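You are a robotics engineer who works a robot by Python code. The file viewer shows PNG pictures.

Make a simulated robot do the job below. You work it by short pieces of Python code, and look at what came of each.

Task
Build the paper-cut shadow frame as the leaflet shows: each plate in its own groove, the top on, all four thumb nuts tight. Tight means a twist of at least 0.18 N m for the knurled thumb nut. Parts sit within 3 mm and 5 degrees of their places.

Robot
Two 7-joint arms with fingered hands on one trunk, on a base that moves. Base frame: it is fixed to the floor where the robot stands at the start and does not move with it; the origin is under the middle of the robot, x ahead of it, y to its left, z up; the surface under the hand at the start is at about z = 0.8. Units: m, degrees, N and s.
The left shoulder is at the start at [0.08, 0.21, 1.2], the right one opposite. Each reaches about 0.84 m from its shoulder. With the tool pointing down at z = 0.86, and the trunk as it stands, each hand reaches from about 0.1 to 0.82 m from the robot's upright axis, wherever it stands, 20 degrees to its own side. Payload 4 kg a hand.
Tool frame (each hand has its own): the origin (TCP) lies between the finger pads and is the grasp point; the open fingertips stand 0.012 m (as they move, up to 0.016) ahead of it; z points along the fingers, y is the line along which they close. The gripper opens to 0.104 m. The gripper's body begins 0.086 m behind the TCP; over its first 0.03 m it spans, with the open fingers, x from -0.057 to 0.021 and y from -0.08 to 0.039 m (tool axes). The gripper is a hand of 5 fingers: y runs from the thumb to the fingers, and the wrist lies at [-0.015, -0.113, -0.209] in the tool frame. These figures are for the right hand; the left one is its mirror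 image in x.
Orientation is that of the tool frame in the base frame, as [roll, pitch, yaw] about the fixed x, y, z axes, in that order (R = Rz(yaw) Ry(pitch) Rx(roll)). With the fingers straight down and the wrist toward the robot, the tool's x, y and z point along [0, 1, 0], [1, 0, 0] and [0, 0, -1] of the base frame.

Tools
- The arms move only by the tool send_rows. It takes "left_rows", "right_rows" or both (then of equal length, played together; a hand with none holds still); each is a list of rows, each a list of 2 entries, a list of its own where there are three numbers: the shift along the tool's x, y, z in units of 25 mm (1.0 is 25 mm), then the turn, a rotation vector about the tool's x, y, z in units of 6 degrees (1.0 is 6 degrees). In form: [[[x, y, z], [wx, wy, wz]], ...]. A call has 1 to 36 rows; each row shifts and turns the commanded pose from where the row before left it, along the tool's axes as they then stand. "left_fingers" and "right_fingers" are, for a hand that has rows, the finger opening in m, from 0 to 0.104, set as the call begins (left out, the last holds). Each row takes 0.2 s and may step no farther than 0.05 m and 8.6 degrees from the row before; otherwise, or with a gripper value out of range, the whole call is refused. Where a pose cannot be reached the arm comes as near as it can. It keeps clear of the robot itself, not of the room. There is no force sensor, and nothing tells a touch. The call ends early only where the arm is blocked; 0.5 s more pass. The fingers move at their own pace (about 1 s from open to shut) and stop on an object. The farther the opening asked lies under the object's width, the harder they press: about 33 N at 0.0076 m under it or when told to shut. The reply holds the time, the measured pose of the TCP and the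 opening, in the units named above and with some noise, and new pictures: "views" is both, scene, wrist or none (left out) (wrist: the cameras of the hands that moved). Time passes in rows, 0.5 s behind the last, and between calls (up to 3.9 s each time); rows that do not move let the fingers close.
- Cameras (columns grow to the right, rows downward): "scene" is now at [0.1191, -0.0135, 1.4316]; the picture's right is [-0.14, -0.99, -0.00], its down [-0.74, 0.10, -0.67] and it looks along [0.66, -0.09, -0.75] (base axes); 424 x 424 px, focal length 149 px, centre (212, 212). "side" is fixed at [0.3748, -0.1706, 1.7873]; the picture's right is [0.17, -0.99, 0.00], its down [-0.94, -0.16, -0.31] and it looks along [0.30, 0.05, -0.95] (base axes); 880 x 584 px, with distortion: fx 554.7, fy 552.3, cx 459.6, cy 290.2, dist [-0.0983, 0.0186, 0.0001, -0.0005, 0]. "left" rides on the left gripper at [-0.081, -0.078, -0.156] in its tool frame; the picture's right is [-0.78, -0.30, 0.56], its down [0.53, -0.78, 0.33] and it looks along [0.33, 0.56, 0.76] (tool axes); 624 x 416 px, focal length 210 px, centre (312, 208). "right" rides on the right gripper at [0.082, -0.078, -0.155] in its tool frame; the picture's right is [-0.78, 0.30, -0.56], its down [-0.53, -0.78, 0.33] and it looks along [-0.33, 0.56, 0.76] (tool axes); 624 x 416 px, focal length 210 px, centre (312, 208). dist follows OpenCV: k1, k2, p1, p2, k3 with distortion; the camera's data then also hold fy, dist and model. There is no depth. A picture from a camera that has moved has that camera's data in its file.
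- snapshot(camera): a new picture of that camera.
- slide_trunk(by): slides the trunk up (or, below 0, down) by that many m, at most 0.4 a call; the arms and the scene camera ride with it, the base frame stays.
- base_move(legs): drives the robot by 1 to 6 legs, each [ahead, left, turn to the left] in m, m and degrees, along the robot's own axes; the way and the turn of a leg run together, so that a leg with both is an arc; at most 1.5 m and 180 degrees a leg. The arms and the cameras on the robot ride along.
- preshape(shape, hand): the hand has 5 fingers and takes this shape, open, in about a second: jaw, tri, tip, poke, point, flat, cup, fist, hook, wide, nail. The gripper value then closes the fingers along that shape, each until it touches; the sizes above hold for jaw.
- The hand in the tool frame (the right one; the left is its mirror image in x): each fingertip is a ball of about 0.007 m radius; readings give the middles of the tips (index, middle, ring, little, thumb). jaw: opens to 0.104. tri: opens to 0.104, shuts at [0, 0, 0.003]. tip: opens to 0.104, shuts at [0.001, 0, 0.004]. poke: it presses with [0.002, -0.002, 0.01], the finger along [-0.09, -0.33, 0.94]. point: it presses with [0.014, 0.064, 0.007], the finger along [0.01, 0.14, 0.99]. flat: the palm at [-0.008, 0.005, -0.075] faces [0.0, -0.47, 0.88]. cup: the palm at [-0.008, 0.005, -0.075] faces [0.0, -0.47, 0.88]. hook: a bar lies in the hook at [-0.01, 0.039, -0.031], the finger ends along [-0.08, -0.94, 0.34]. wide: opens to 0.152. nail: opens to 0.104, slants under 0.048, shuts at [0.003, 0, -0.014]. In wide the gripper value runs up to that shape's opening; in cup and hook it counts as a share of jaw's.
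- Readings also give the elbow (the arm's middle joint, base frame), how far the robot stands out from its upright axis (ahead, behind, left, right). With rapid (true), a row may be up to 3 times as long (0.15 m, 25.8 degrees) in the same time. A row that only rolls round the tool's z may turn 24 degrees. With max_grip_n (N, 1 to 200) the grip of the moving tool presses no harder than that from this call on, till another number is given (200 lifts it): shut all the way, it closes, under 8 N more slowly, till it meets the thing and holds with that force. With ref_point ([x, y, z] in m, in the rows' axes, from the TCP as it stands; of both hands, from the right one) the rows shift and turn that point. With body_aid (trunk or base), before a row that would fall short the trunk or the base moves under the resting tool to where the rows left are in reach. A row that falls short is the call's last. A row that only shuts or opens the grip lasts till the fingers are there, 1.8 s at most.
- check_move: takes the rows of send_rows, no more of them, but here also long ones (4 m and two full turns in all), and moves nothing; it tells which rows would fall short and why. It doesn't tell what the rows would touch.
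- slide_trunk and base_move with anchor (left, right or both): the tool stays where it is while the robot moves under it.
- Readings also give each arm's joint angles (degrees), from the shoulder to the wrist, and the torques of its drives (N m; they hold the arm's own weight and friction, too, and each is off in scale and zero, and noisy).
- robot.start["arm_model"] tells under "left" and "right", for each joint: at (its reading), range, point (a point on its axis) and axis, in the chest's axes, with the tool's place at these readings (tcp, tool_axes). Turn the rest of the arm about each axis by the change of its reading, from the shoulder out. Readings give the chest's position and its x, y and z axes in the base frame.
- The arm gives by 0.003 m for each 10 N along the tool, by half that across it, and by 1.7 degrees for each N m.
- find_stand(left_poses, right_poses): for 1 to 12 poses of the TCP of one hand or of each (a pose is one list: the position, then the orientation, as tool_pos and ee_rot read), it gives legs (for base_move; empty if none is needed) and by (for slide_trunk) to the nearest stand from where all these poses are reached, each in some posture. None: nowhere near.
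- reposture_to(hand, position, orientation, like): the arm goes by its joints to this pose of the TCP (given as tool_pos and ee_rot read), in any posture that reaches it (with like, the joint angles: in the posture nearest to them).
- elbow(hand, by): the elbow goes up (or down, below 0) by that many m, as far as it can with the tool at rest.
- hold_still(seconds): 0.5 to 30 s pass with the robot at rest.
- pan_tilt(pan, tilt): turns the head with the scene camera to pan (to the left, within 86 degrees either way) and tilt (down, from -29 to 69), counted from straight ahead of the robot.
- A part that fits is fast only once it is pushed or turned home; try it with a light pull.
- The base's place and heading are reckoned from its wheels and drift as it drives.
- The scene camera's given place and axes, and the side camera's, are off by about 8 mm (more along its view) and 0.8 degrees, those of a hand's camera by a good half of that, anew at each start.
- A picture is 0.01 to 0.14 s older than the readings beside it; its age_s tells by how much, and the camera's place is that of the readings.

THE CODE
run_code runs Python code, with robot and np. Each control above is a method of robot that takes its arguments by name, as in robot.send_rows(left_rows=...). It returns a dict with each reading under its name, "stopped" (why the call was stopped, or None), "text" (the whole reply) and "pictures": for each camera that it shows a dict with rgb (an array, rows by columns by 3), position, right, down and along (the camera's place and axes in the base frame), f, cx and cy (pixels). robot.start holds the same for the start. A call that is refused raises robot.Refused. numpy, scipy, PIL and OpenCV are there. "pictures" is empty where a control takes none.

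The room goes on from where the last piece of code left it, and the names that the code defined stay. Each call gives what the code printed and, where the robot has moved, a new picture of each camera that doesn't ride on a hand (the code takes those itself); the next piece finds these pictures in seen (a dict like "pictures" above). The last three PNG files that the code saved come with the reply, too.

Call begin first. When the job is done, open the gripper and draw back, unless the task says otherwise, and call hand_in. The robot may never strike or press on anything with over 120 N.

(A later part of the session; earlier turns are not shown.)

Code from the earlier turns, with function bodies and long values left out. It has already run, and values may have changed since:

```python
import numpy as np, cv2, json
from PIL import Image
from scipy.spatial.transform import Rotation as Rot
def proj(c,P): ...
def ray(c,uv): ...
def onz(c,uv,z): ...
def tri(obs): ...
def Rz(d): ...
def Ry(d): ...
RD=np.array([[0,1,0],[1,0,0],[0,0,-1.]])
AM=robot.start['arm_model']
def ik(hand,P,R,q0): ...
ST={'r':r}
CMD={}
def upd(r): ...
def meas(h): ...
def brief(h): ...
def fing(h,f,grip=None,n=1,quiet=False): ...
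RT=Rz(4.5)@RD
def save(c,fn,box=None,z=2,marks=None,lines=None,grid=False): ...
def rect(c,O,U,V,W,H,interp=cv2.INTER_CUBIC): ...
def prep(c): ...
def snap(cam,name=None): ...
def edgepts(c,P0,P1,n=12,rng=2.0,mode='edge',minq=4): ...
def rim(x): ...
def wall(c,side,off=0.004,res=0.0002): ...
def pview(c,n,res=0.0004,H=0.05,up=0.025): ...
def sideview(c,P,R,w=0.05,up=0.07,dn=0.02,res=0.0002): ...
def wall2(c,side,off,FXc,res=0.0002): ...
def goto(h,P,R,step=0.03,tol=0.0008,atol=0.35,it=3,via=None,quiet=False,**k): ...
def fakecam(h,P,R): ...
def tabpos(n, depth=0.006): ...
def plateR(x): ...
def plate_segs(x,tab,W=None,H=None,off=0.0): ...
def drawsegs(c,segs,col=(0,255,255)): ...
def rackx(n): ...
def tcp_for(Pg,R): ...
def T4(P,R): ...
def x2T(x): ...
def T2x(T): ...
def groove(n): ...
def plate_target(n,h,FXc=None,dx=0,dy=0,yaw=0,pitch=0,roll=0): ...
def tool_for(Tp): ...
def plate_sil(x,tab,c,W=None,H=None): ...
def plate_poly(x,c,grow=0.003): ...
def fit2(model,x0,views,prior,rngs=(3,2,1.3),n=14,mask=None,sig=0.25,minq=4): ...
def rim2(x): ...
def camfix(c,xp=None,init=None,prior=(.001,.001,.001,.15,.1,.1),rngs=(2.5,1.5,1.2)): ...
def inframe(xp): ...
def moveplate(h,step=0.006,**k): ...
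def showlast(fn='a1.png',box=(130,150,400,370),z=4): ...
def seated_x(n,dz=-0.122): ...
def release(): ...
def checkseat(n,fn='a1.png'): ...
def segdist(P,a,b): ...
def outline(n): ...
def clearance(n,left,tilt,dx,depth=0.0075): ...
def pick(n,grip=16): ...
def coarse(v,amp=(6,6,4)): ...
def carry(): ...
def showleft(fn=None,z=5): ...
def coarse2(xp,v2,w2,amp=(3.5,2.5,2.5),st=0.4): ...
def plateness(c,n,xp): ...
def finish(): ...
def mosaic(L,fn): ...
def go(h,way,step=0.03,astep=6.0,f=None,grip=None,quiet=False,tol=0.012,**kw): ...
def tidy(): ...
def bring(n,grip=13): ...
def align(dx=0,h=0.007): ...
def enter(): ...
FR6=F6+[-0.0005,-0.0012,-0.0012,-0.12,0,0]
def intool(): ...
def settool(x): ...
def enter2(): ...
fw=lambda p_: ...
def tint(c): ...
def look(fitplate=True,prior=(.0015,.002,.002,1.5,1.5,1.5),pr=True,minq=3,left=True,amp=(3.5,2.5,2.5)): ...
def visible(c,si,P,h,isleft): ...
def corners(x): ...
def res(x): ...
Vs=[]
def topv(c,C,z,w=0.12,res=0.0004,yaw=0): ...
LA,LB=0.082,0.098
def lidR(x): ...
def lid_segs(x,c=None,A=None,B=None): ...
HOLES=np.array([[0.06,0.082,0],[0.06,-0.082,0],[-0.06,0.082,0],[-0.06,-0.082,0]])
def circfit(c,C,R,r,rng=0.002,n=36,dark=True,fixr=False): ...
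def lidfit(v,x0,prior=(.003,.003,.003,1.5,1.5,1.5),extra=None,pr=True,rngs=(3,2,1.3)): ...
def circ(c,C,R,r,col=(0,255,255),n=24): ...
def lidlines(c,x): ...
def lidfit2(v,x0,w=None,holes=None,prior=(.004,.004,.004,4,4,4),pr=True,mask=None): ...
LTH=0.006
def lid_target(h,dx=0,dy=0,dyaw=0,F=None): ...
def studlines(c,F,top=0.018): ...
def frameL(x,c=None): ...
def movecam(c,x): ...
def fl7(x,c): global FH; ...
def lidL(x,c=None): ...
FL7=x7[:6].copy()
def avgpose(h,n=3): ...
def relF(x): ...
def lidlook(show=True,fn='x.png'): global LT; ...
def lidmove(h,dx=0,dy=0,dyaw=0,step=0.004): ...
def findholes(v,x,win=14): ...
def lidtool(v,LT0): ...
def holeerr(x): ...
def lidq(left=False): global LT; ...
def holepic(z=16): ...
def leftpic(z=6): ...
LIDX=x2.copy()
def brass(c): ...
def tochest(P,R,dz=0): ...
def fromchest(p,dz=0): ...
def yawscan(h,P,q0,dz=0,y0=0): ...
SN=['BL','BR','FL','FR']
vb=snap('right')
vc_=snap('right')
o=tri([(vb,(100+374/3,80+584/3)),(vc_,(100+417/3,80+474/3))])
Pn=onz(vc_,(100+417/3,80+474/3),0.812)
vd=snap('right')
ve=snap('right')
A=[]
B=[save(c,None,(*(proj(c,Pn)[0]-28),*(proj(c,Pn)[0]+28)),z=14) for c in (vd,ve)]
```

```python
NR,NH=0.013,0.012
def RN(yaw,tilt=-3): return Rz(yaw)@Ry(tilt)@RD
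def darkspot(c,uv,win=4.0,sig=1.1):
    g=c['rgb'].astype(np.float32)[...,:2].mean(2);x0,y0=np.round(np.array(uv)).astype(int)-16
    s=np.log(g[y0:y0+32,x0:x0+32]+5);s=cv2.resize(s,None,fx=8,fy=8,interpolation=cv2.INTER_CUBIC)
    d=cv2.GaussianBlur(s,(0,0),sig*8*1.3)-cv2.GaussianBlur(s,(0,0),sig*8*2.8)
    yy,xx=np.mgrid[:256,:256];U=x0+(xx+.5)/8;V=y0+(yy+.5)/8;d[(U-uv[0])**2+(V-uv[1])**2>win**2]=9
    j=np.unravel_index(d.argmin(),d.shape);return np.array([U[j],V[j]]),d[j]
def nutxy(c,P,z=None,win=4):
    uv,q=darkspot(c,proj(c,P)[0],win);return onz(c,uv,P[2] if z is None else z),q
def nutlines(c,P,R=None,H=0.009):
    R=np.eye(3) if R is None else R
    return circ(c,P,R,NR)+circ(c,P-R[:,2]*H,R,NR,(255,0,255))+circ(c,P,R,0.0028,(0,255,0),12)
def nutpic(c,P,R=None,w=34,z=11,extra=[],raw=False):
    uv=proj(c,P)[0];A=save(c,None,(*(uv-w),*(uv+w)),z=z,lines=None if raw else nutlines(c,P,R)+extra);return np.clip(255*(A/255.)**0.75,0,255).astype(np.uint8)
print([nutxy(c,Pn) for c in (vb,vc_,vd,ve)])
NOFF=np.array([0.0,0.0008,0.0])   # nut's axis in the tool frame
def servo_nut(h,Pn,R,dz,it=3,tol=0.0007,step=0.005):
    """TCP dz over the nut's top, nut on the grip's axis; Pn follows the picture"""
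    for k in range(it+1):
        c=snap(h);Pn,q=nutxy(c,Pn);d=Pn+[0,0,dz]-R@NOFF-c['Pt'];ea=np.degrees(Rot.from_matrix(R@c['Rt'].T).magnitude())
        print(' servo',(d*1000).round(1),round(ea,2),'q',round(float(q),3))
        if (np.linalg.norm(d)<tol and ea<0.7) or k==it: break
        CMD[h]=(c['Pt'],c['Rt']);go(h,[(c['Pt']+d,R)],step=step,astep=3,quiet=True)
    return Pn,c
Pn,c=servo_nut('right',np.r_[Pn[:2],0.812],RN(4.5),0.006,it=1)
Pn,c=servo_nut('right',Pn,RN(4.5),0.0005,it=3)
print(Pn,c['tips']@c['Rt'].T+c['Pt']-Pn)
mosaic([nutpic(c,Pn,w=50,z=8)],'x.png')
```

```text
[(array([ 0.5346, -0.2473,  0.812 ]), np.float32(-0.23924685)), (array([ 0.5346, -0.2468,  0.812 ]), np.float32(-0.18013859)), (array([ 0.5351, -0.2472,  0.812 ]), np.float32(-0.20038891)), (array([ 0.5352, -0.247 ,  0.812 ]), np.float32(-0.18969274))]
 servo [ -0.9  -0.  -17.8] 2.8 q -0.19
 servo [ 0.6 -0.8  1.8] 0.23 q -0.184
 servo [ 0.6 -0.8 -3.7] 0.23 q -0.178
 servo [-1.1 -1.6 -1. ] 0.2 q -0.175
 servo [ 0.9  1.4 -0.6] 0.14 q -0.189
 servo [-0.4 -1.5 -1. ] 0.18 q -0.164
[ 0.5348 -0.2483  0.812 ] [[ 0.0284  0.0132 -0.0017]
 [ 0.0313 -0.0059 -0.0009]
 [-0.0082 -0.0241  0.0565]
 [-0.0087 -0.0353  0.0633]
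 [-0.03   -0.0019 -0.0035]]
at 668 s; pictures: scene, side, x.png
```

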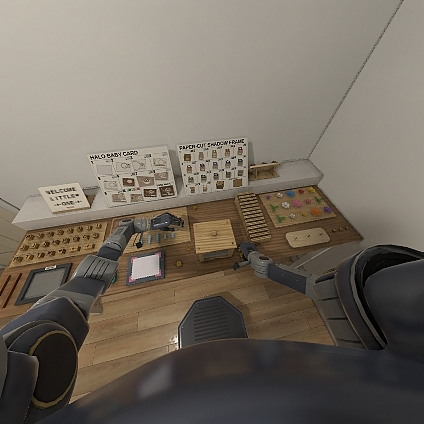

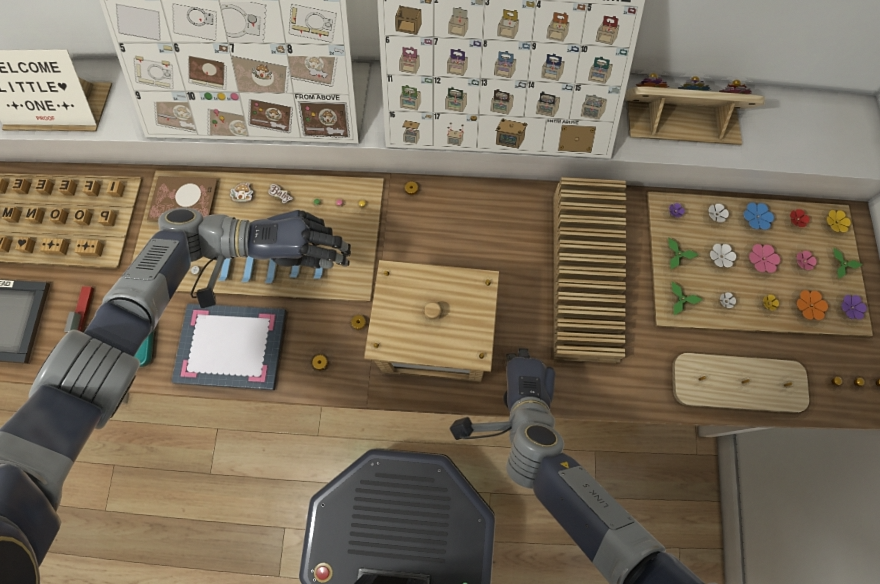

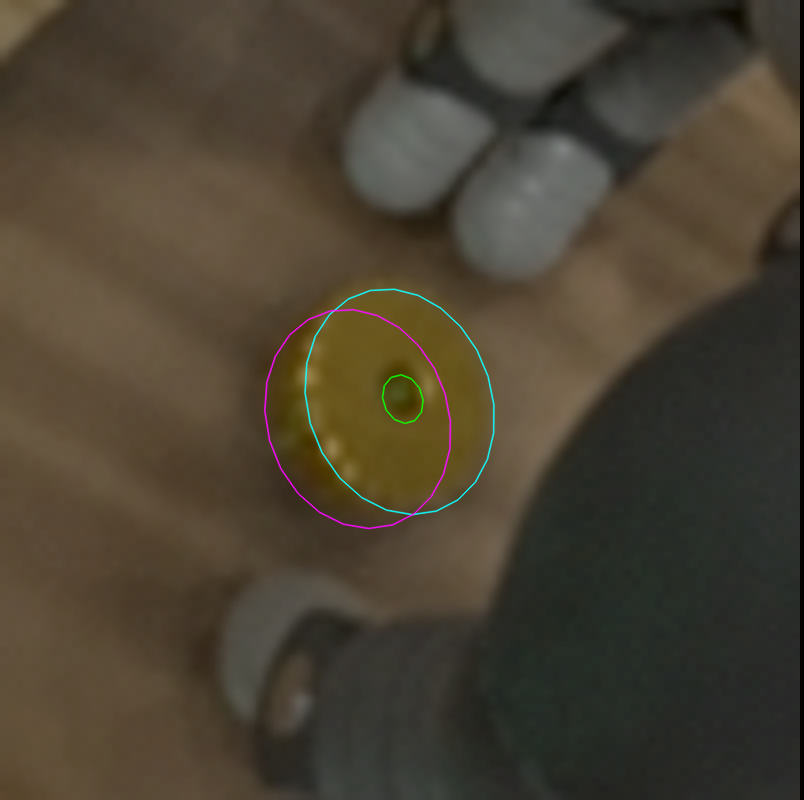

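```python
def darkspot(c,uv,win=4.0,sig=None):
    g=c['rgb'].astype(np.float32)[...,:2].mean(2);x0,y0=np.round(np.array(uv)).astype(int)-16
    s=np.log(g[y0:y0+32,x0:x0+32]+5);s=cv2.resize(s,None,fx=8,fy=8,interpolation=cv2.INTER_CUBIC)
    yy,xx=np.mgrid[:256,:256];U=x0+(xx+.5)/8;V=y0+(yy+.5)/8
    d=cv2.GaussianBlur(s,(0,0),14)-cv2.GaussianBlur(s,(0,0),28);d[(U-uv[0])**2+(V-uv[1])**2>win**2]=9
    j=np.unravel_index(d.argmin(),d.shape);p=np.array([U[j],V[j]])
    for k in range(3):
        r=np.hypot(U-p[0],V-p[1]);bg=np.median(s[(r>4.5)&(r<7)]);wt=np.clip(bg-s-0.04,0,0.2)*(r<4.5)
        if wt.sum()<=0: break
        p=np.array([(U*wt).sum(),(V*wt).sum()])/wt.sum()
    return p,d[j]
Pn,q=nutxy(c,Pn);print(Pn,c['Rt'].T@(Pn-c['Pt']))
P,R=CMD['right'];R2=RN(4.5,-2);d=Pn+[0,0,0.0002]-R2@NOFF-c['Pt'];print(d)
go('right',[(P+d*[0.6,0.6,1],R2@c['Rt'].T@R)])
c0=snap('right');Pn,q=nutxy(c0,Pn);print(c0['Rt'].T@(Pn-c0['Pt']))
fing('right',0.0,grip=8,n=2);c1=snap('right')
P,R=CMD['right'];go('right',[(P+[0,0,0.024],R)],step=0.008);c2=snap('right');print(c2['tips'])
Nt=c0['Rt'].T@(Pn-c0['Pt'])
mosaic([nutpic(c0,Pn,w=40,z=7)]+[nutpic(k,k['Pt']+k['Rt']@Nt,w=40,z=7) for k in (c1,c2)],'x.png')
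```

```text
[ 0.5353 -0.2476  0.812 ] [-0.0008  0.0008  0.0015]
[ 0.0002 -0.0008 -0.0013]
right t=668.3 P=[ 0.5345 -0.2468  0.8127] e=[178.1, 0.3, 94.6] err(mm)=[ 0.3 -0.3  1.5] [-0.3 -0.1  0.1] w=0.0444 q=[91.4, 41.0, -144.5, 86.2, -21.7, -34.6, 80.0] chest z=1.3945
[-0.0006  0.      0.0006]
right t=670.6 P=[ 0.5334 -0.2462  0.8135] e=[178.3, 0.3, 94.6] err(mm)=[-0.8  0.3  2.3] [-0.3  0.1  0.1] w=0.0141 q=[91.4, 41.1, -144.5, 86.2, -21.5, -34.5, 80.0] chest z=1.3944 [[0.0092, 0.0099, 0.0039], [-0.0082, 0.0117, 0.004], [-0.0251, -0.0069, -0.0613], [-0.0361, -0.0085, -0.0682], [-0.0001, -0.0217, 0.0032]]
right t=671.8 P=[ 0.5341 -0.247   0.8353] e=[178.0, 0.3, 94.6] err(mm)=[-0.1 -0.5  0.1] [-0.3 -0.2  0.1] w=0.0155 q=[91.6, 43.8, -144.7, 91.5, -19.1, -37.3, 78.7] chest z=1.3952
[[ 0.0091  0.0098  0.0042]
 [-0.0089  0.0124  0.0041]
 [-0.024  -0.0045 -0.0646]
 [-0.0378 -0.0059 -0.0697]
 [-0.0001 -0.0217  0.0032]]
at 672 s; pictures: scene, side, x.png
```

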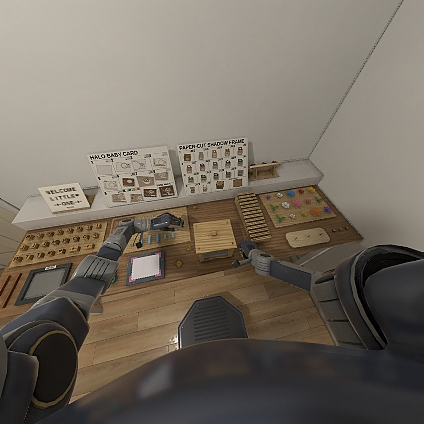

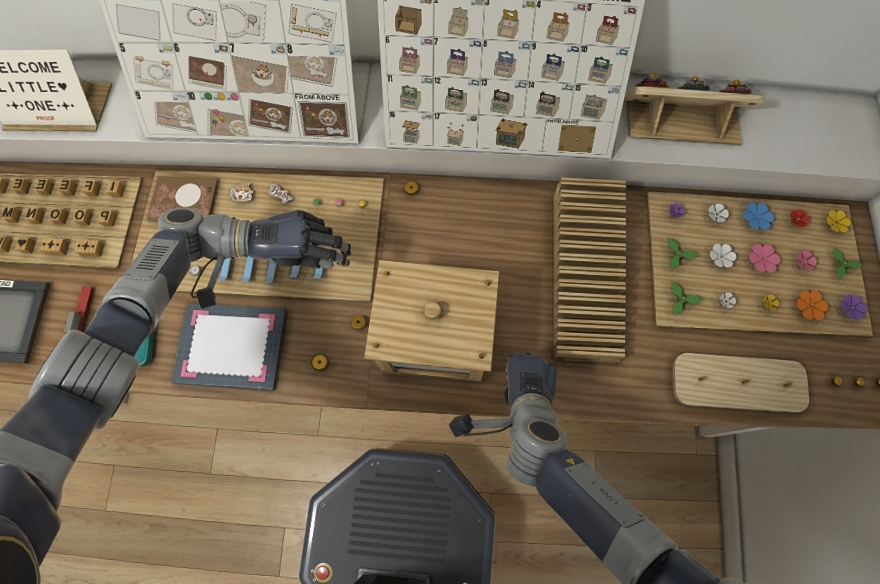

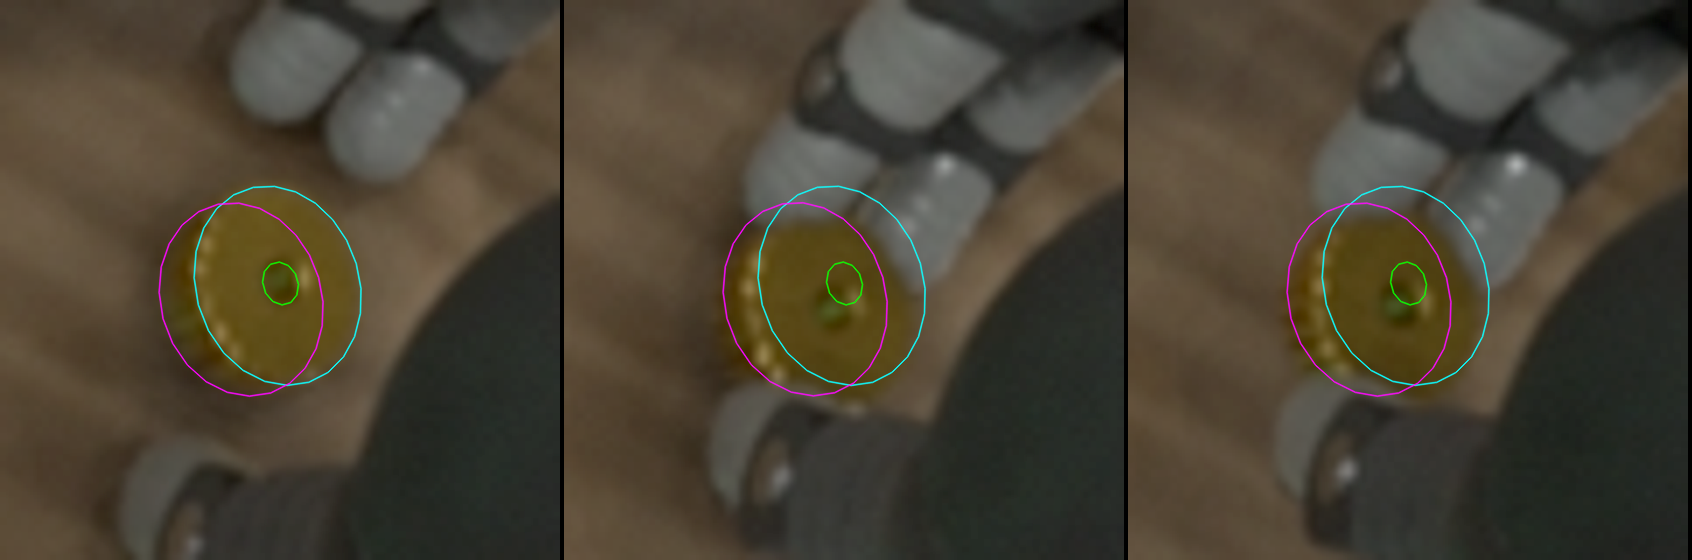

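```python
P,R=CMD['right'];SFL=fw(HOLES[2]+[0,0,0.016]);print(SFL)
go('right',[((P[0],P[1]-0.005,1.0),R,0.025),((SFL[0]+0.003,SFL[1],1.0),R,0.03),((SFL[0]+0.003,SFL[1],0.985),R,0.01)])
c=snap('right');w=snap('left');print(c['tips'])
Pn,q=nutxy(c,c['Pt']+c['Rt']@np.array([-0.0006,-0.003,0.0006]));print(c['Rt'].T@(Pn-c['Pt']),q)
mosaic([nutpic(c,Pn,w=50,z=8),nutpic(w,Pn,w=50,z=8,raw=True)],'x.png');mosaic([nutpic(w,Pn,w=40,z=12)],'a2.png')
```

```text
[ 0.5375 -0.0164  0.9536]
right t=676.4 P=[ 0.5398 -0.0191  0.9843] e=[178.0, 0.3, 94.6] err(mm)=[-0.7 -2.7 -0.7] [-0.3 -0.2  0.1] w=0.0155 q=[30.9, 23.8, -96.7, 103.6, -12.7, -86.0, 68.7] chest z=1.3953
[[ 0.0091  0.0098  0.0042]
 [-0.0089  0.0124  0.0041]
 [-0.024  -0.0045 -0.0646]
 [-0.0378 -0.0059 -0.0697]
 [-0.0007 -0.0214  0.0028]]
[-0.0006 -0.0035  0.0006] -0.16770864
at 676 s; pictures: scene, side, x.png, a2.png
```

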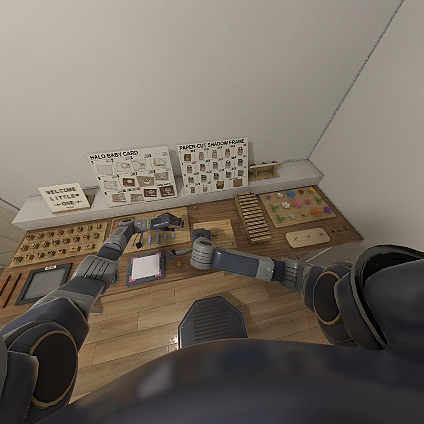

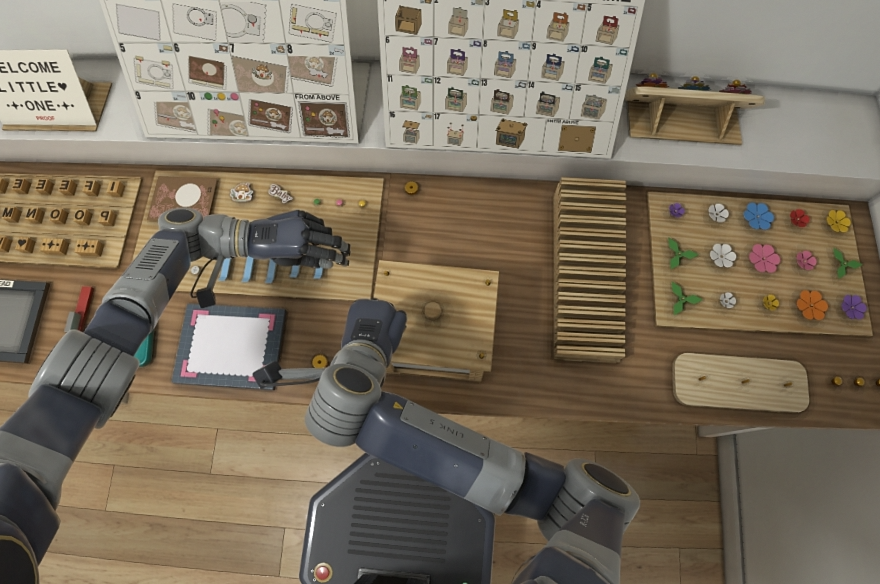

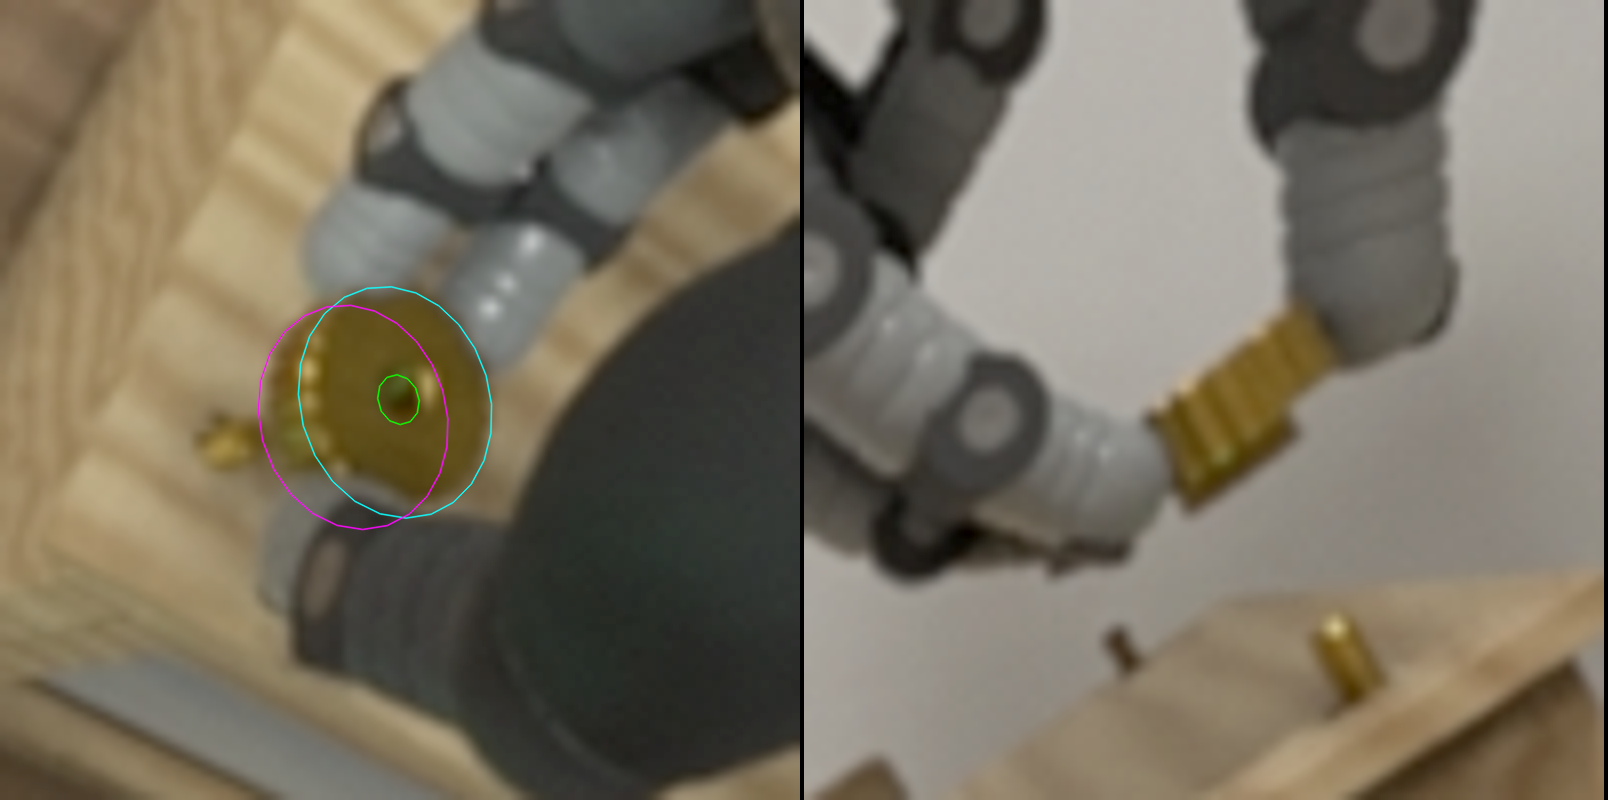

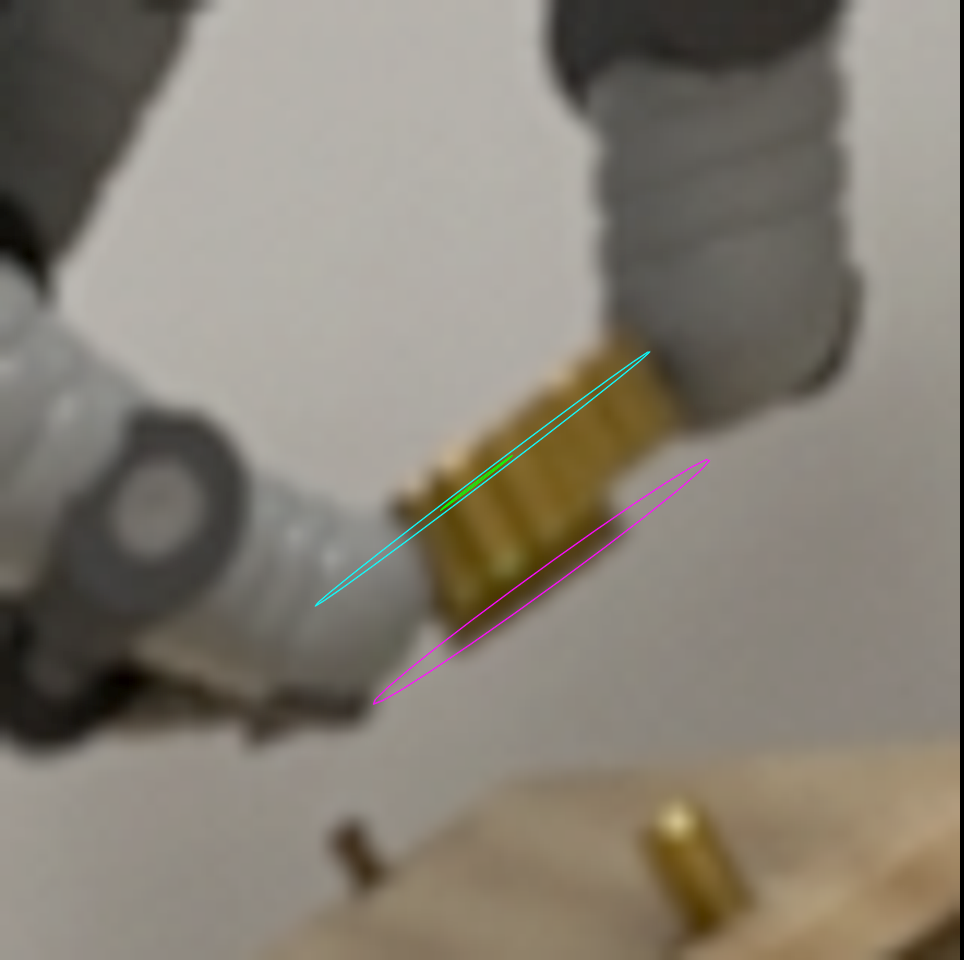

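```python
def fixL(w):
    xf,i2=fit2(lambda x,c:frameL(x)[1:4],FL7,[w],np.array([.001,.001,.001,.05,.05,.05]),n=20,mask=lambda c,si,uv:True);w2=movecam(w,xf);w2['info']=i2;return w2
def vplane(c,P,w=0.03,up=0.012,dn=0.04,res=0.00006,grid=0.005,gam=0.8):
    d=P-c['position'];d[2]=0;d/=np.linalg.norm(d);ex=np.cross(d,[0,0,1.]);ez=np.array([0,0,1.])
    A=rect(c,P-ex*w+ez*up,ex*res,-ez*res,int(2*w/res),int((up+dn)/res)).copy();A=np.clip(255*(A/255.)**gam,0,255).astype(np.uint8)
    if grid:
        for k in range(-20,21):
            x=int((w+k*grid)/res);y=int((up-k*grid)/res);B=A.copy()
            cv2.line(B,(x,0),(x,A.shape[0]),(0,255,255) if k==0 else (40,40,255),1);cv2.line(B,(0,y),(A.shape[1],y),(0,255,255) if k==0 else (40,40,255),1);A=cv2.addWeighted(A,0.5,B,0.5,0)
    return A,ex
w2=fixL(w);print(w2['Fseen'],w2['info']['inl'],w2['info']['n'])
A,ex=vplane(w2,SFL,up=0.042,dn=0.016);Image.fromarray(A).save('a1.png');print(ex)
def fixR(c,x0=None):
    x,inf=fit2(lambda x,c:lid_segs(x),LIDR if x0 is None else x0,[c],np.array([.002,.002,.001,.3,.1,.1]),n=24);return x,inf
LIDR=np.r_[LIDX[:4],0,0];x,inf=fixR(c);print(x,inf['inl'],inf['n'],inf['sd'])
print(Pn-SFL,c['Pt']-SFL)
```

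```text
[ 0.6028 -0.097   0.9374  4.4186  0.1235  0.3676] 53 58
[-0.9937  0.1122  0.    ]
[ 0.6036 -0.0952  0.9427  3.8266 -0.0047  0.0004] 27 46 [0.0003 0.0002 0.0006 0.1325 0.0975 0.0986]
[-0.0012 -0.0029  0.0299] [ 0.0022 -0.0021  0.0306]
at 676 s; pictures: a1.png
```

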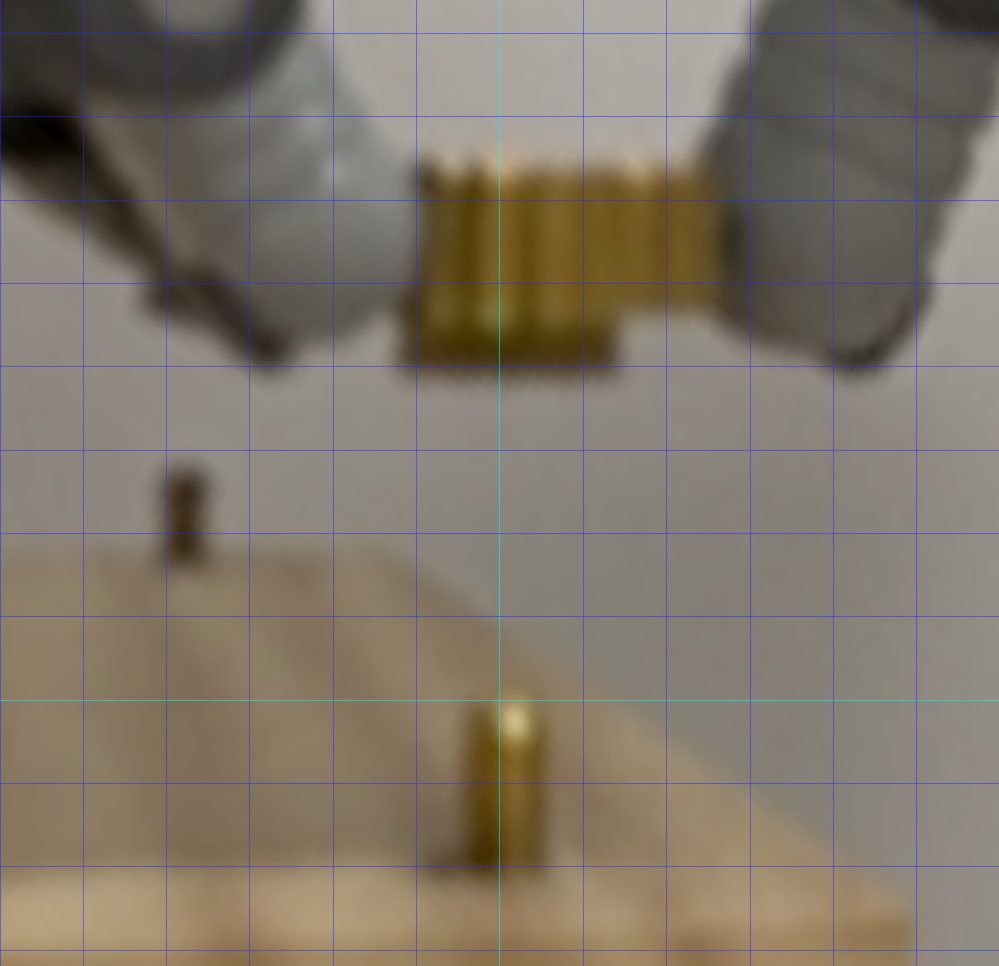

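```python
NH=0.013
def lid_vis(x,c):
    R=lidR(x);C=np.array(x[:3]);cl=R.T@(c['position']-C);S=lid_segs(x);out=list(S)
    for s,f in zip(S,(cl[0]>LA,cl[0]<-LA,cl[1]>LB,cl[1]<-LB)):
        if f: out.append((s[0]-R[:,2]*LTH,s[1]-R[:,2]*LTH))
    return out
def studlines2(c,x,S=None):
    ls=[];R=lidR(x)
    for h in (HOLES if S is None else S):
        B=np.array(x[:3])+R@h;ls+=circ(c,B+R[:,2]*0.01,R,0.0025,(255,0,255),10)+circ(c,B,R,0.0035,(0,255,255),10)
    return ls
save(c,'a1.png',(240,150,440,350),z=7,lines=drawsegs(c,lid_vis(x,c))+studlines2(c,x));save(c,'a2.png',(240,150,440,350),z=7)
```

```text
at 676 s; pictures: a1.png, a2.png
```

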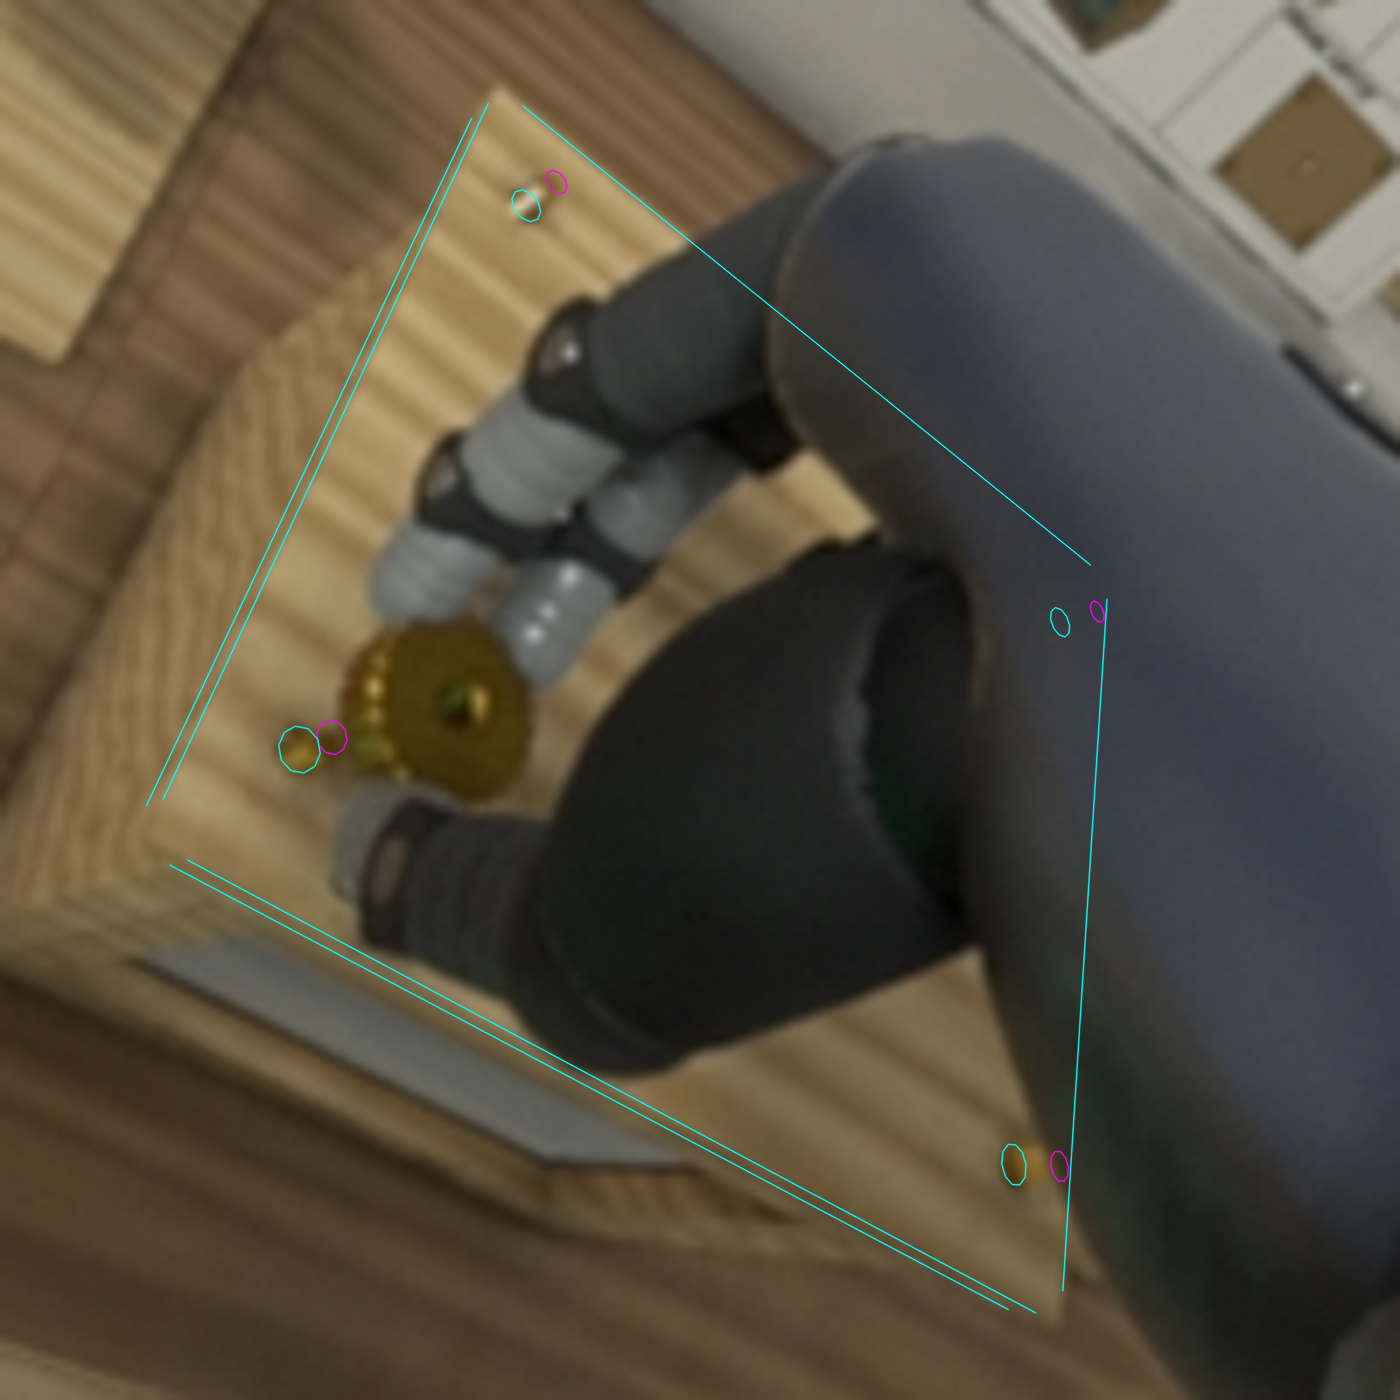

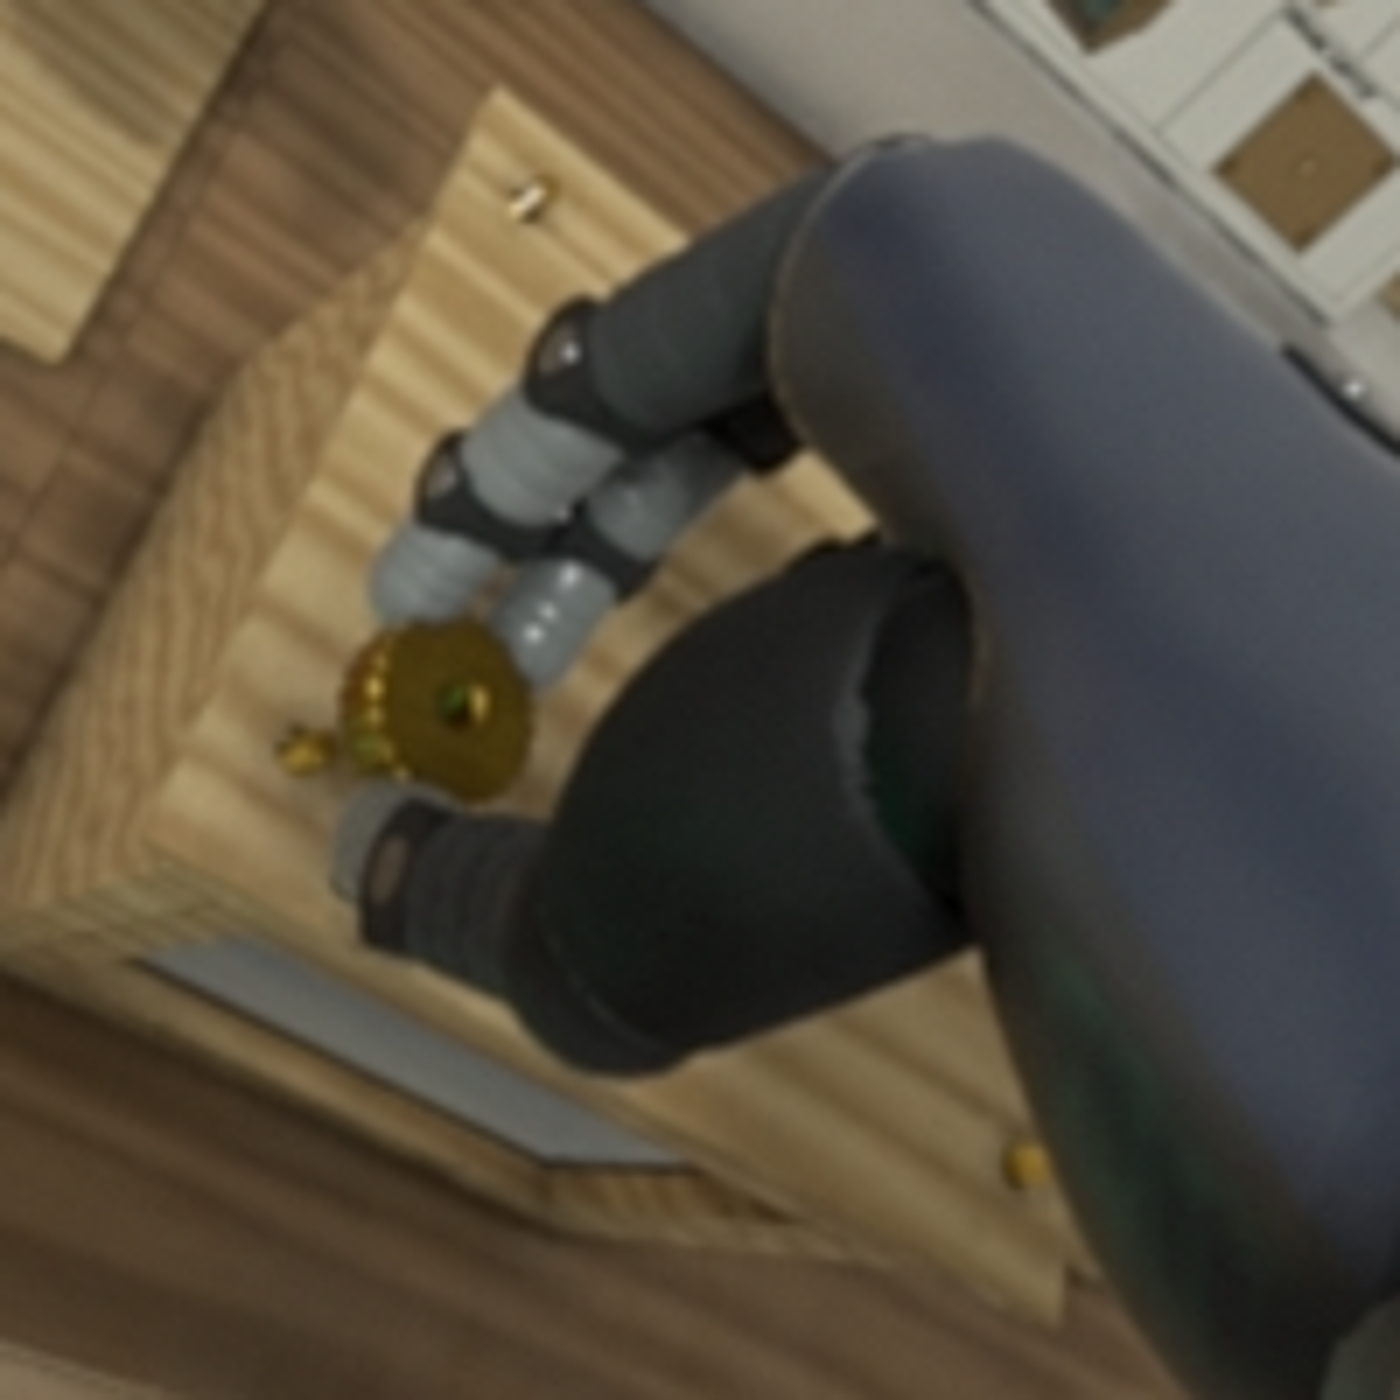

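```python
def avgP(h,n=3):
    Ps=[meas(h)[0]];Rs=[meas(h)[1]]
    for i in range(n-1):
        upd(robot.hold_still(seconds=0.5));Ps.append(meas(h)[0]);Rs.append(meas(h)[1])
    return np.mean(Ps,0),Rot.from_matrix(Rs).mean().as_matrix()
def studR(i,F=None):
    F=FR6 if F is None else F;return np.array(F[:3])+Rz(F[3])@(HOLES[i]+[0,0,0.016])
def nut_in_tool(c,Nt):
    """hole's middle in the tool frame, at the height of Nt"""
    uv,q=darkspot(c,proj(c,c['Pt']+c['Rt']@Nt)[0],4);r=c['Rt'].T@ray(c,uv);o=c['Rt'].T@(c['position']-c['Pt']);return o+r*(Nt[2]-o[2])/r[2],q
Nt,q=nut_in_tool(c,np.array([0,-0.0039,-0.0003]));print(Nt)
def nutstate(h,S,n=3):
    global Nt
    P,R=avgP(h,n);c=snap(h);dP=c['Pt']-c['P'];Nt,q=nut_in_tool(c,Nt);P=P+dP;Rt=c['Rt']
    e=P+Rt@Nt-[0,0,NH]-S;print('t',ST['r']['time'],'nut bottom - stud top',(e*1000).round(1),'Nt',(Nt*1000).round(1),'tips',(c['tips'][[0,1,4]]*1000).round(1).tolist());return e,c
def nudge(h,d,step=0.003,**k):
    P,R=CMD[h];return go(h,[(P+np.array(d),R)],step=step,quiet=True,**k)
S=studR(2);e,c=nutstate('right',S)
nudge('right',-e+[0,0,0.003],0.005);e,c=nutstate('right',S)
w2=fixL(snap('left'));A,ex=vplane(w2,SFL,up=0.028,dn=0.016);mosaic([A,nutpic(c,c['Pt']+c['Rt']@Nt,w=45,z=8)],'x.png')
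```

```text
[-0.0001 -0.0039 -0.0003]
t 677.4 nut bottom - stud top [-1.3 -1.4 19.1] Nt [-0.1 -3.9 -0.3] tips [[9.1, 9.8, 4.2], [-8.9, 12.4, 4.1], [-0.7, -21.4, 2.8]]
t 679.6 nut bottom - stud top [-1.1 -0.3  2.3] Nt [-0.8 -4.5 -0.3] tips [[8.8, 10.2, 3.3], [-8.9, 12.4, 4.1], [-0.3, -21.5, 3.3]]
at 680 s; pictures: scene, side, x.png
```

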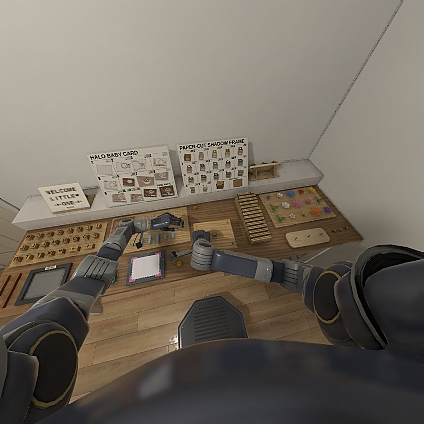

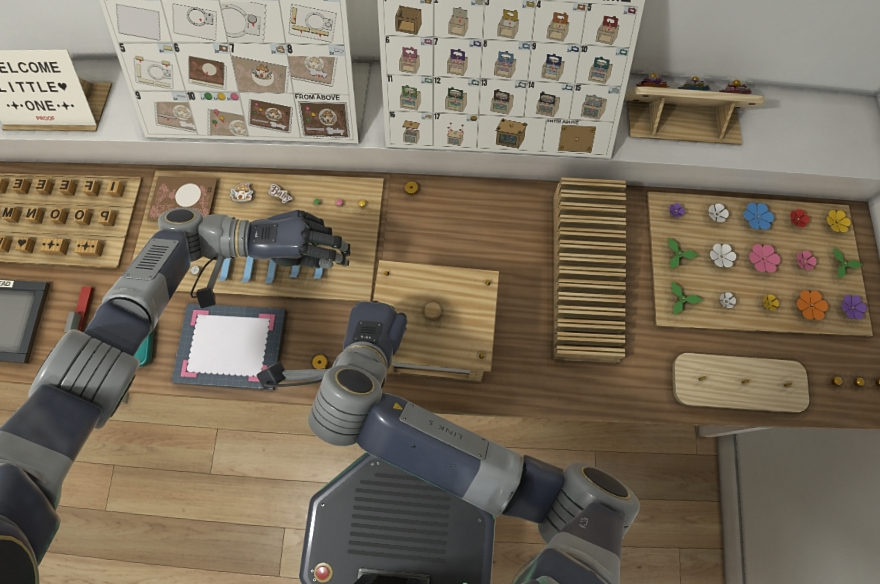

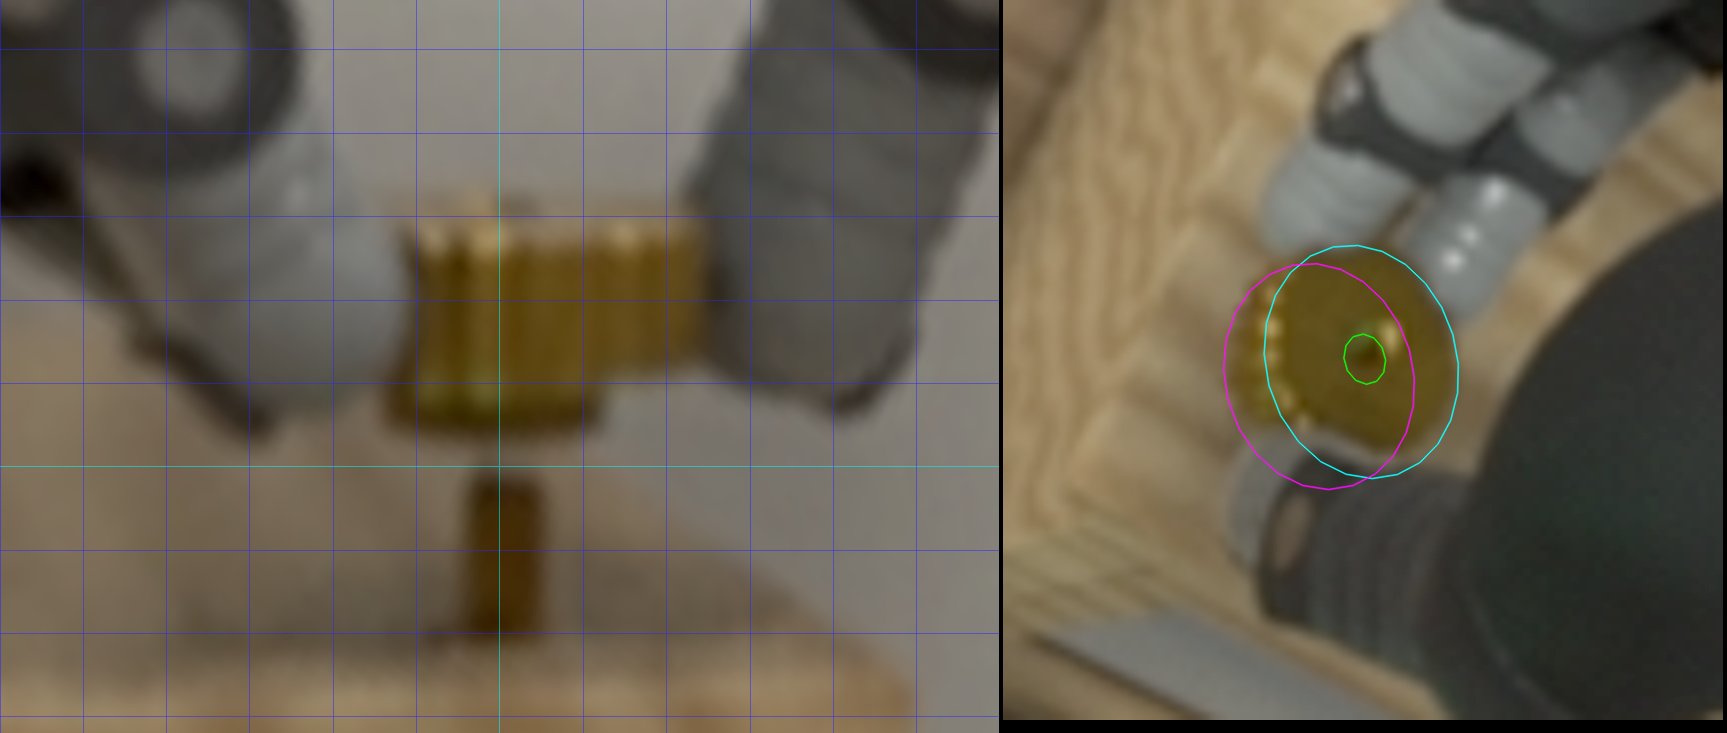

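```python
def torq(h): return np.array(ST['r'][h+'_joint torques'])
T0=torq('right');nudge('right',[-0.0005,0,-0.002]);nudge('right',[0,0,-0.0027],0.0015);e,c=nutstate('right',S);print(torq('right')-T0)
w2=fixL(snap('left'));A,ex=vplane(w2,SFL,up=0.028,dn=0.016);mosaic([A,nutpic(c,c['Pt']+c['Rt']@Nt,w=45,z=8)],'x.png')
```

```text
t 682.0 nut bottom - stud top [-1.   0.4 -2.1] Nt [-0.5 -4.3 -0.3] tips [[8.8, 10.2, 3.3], [-8.9, 12.4, 4.1], [-0.8, -22.2, 2.5]]
[-0.21  0.17  0.23  0.18 -0.05  0.08  0.03]
at 682 s; pictures: scene, side, x.png
```

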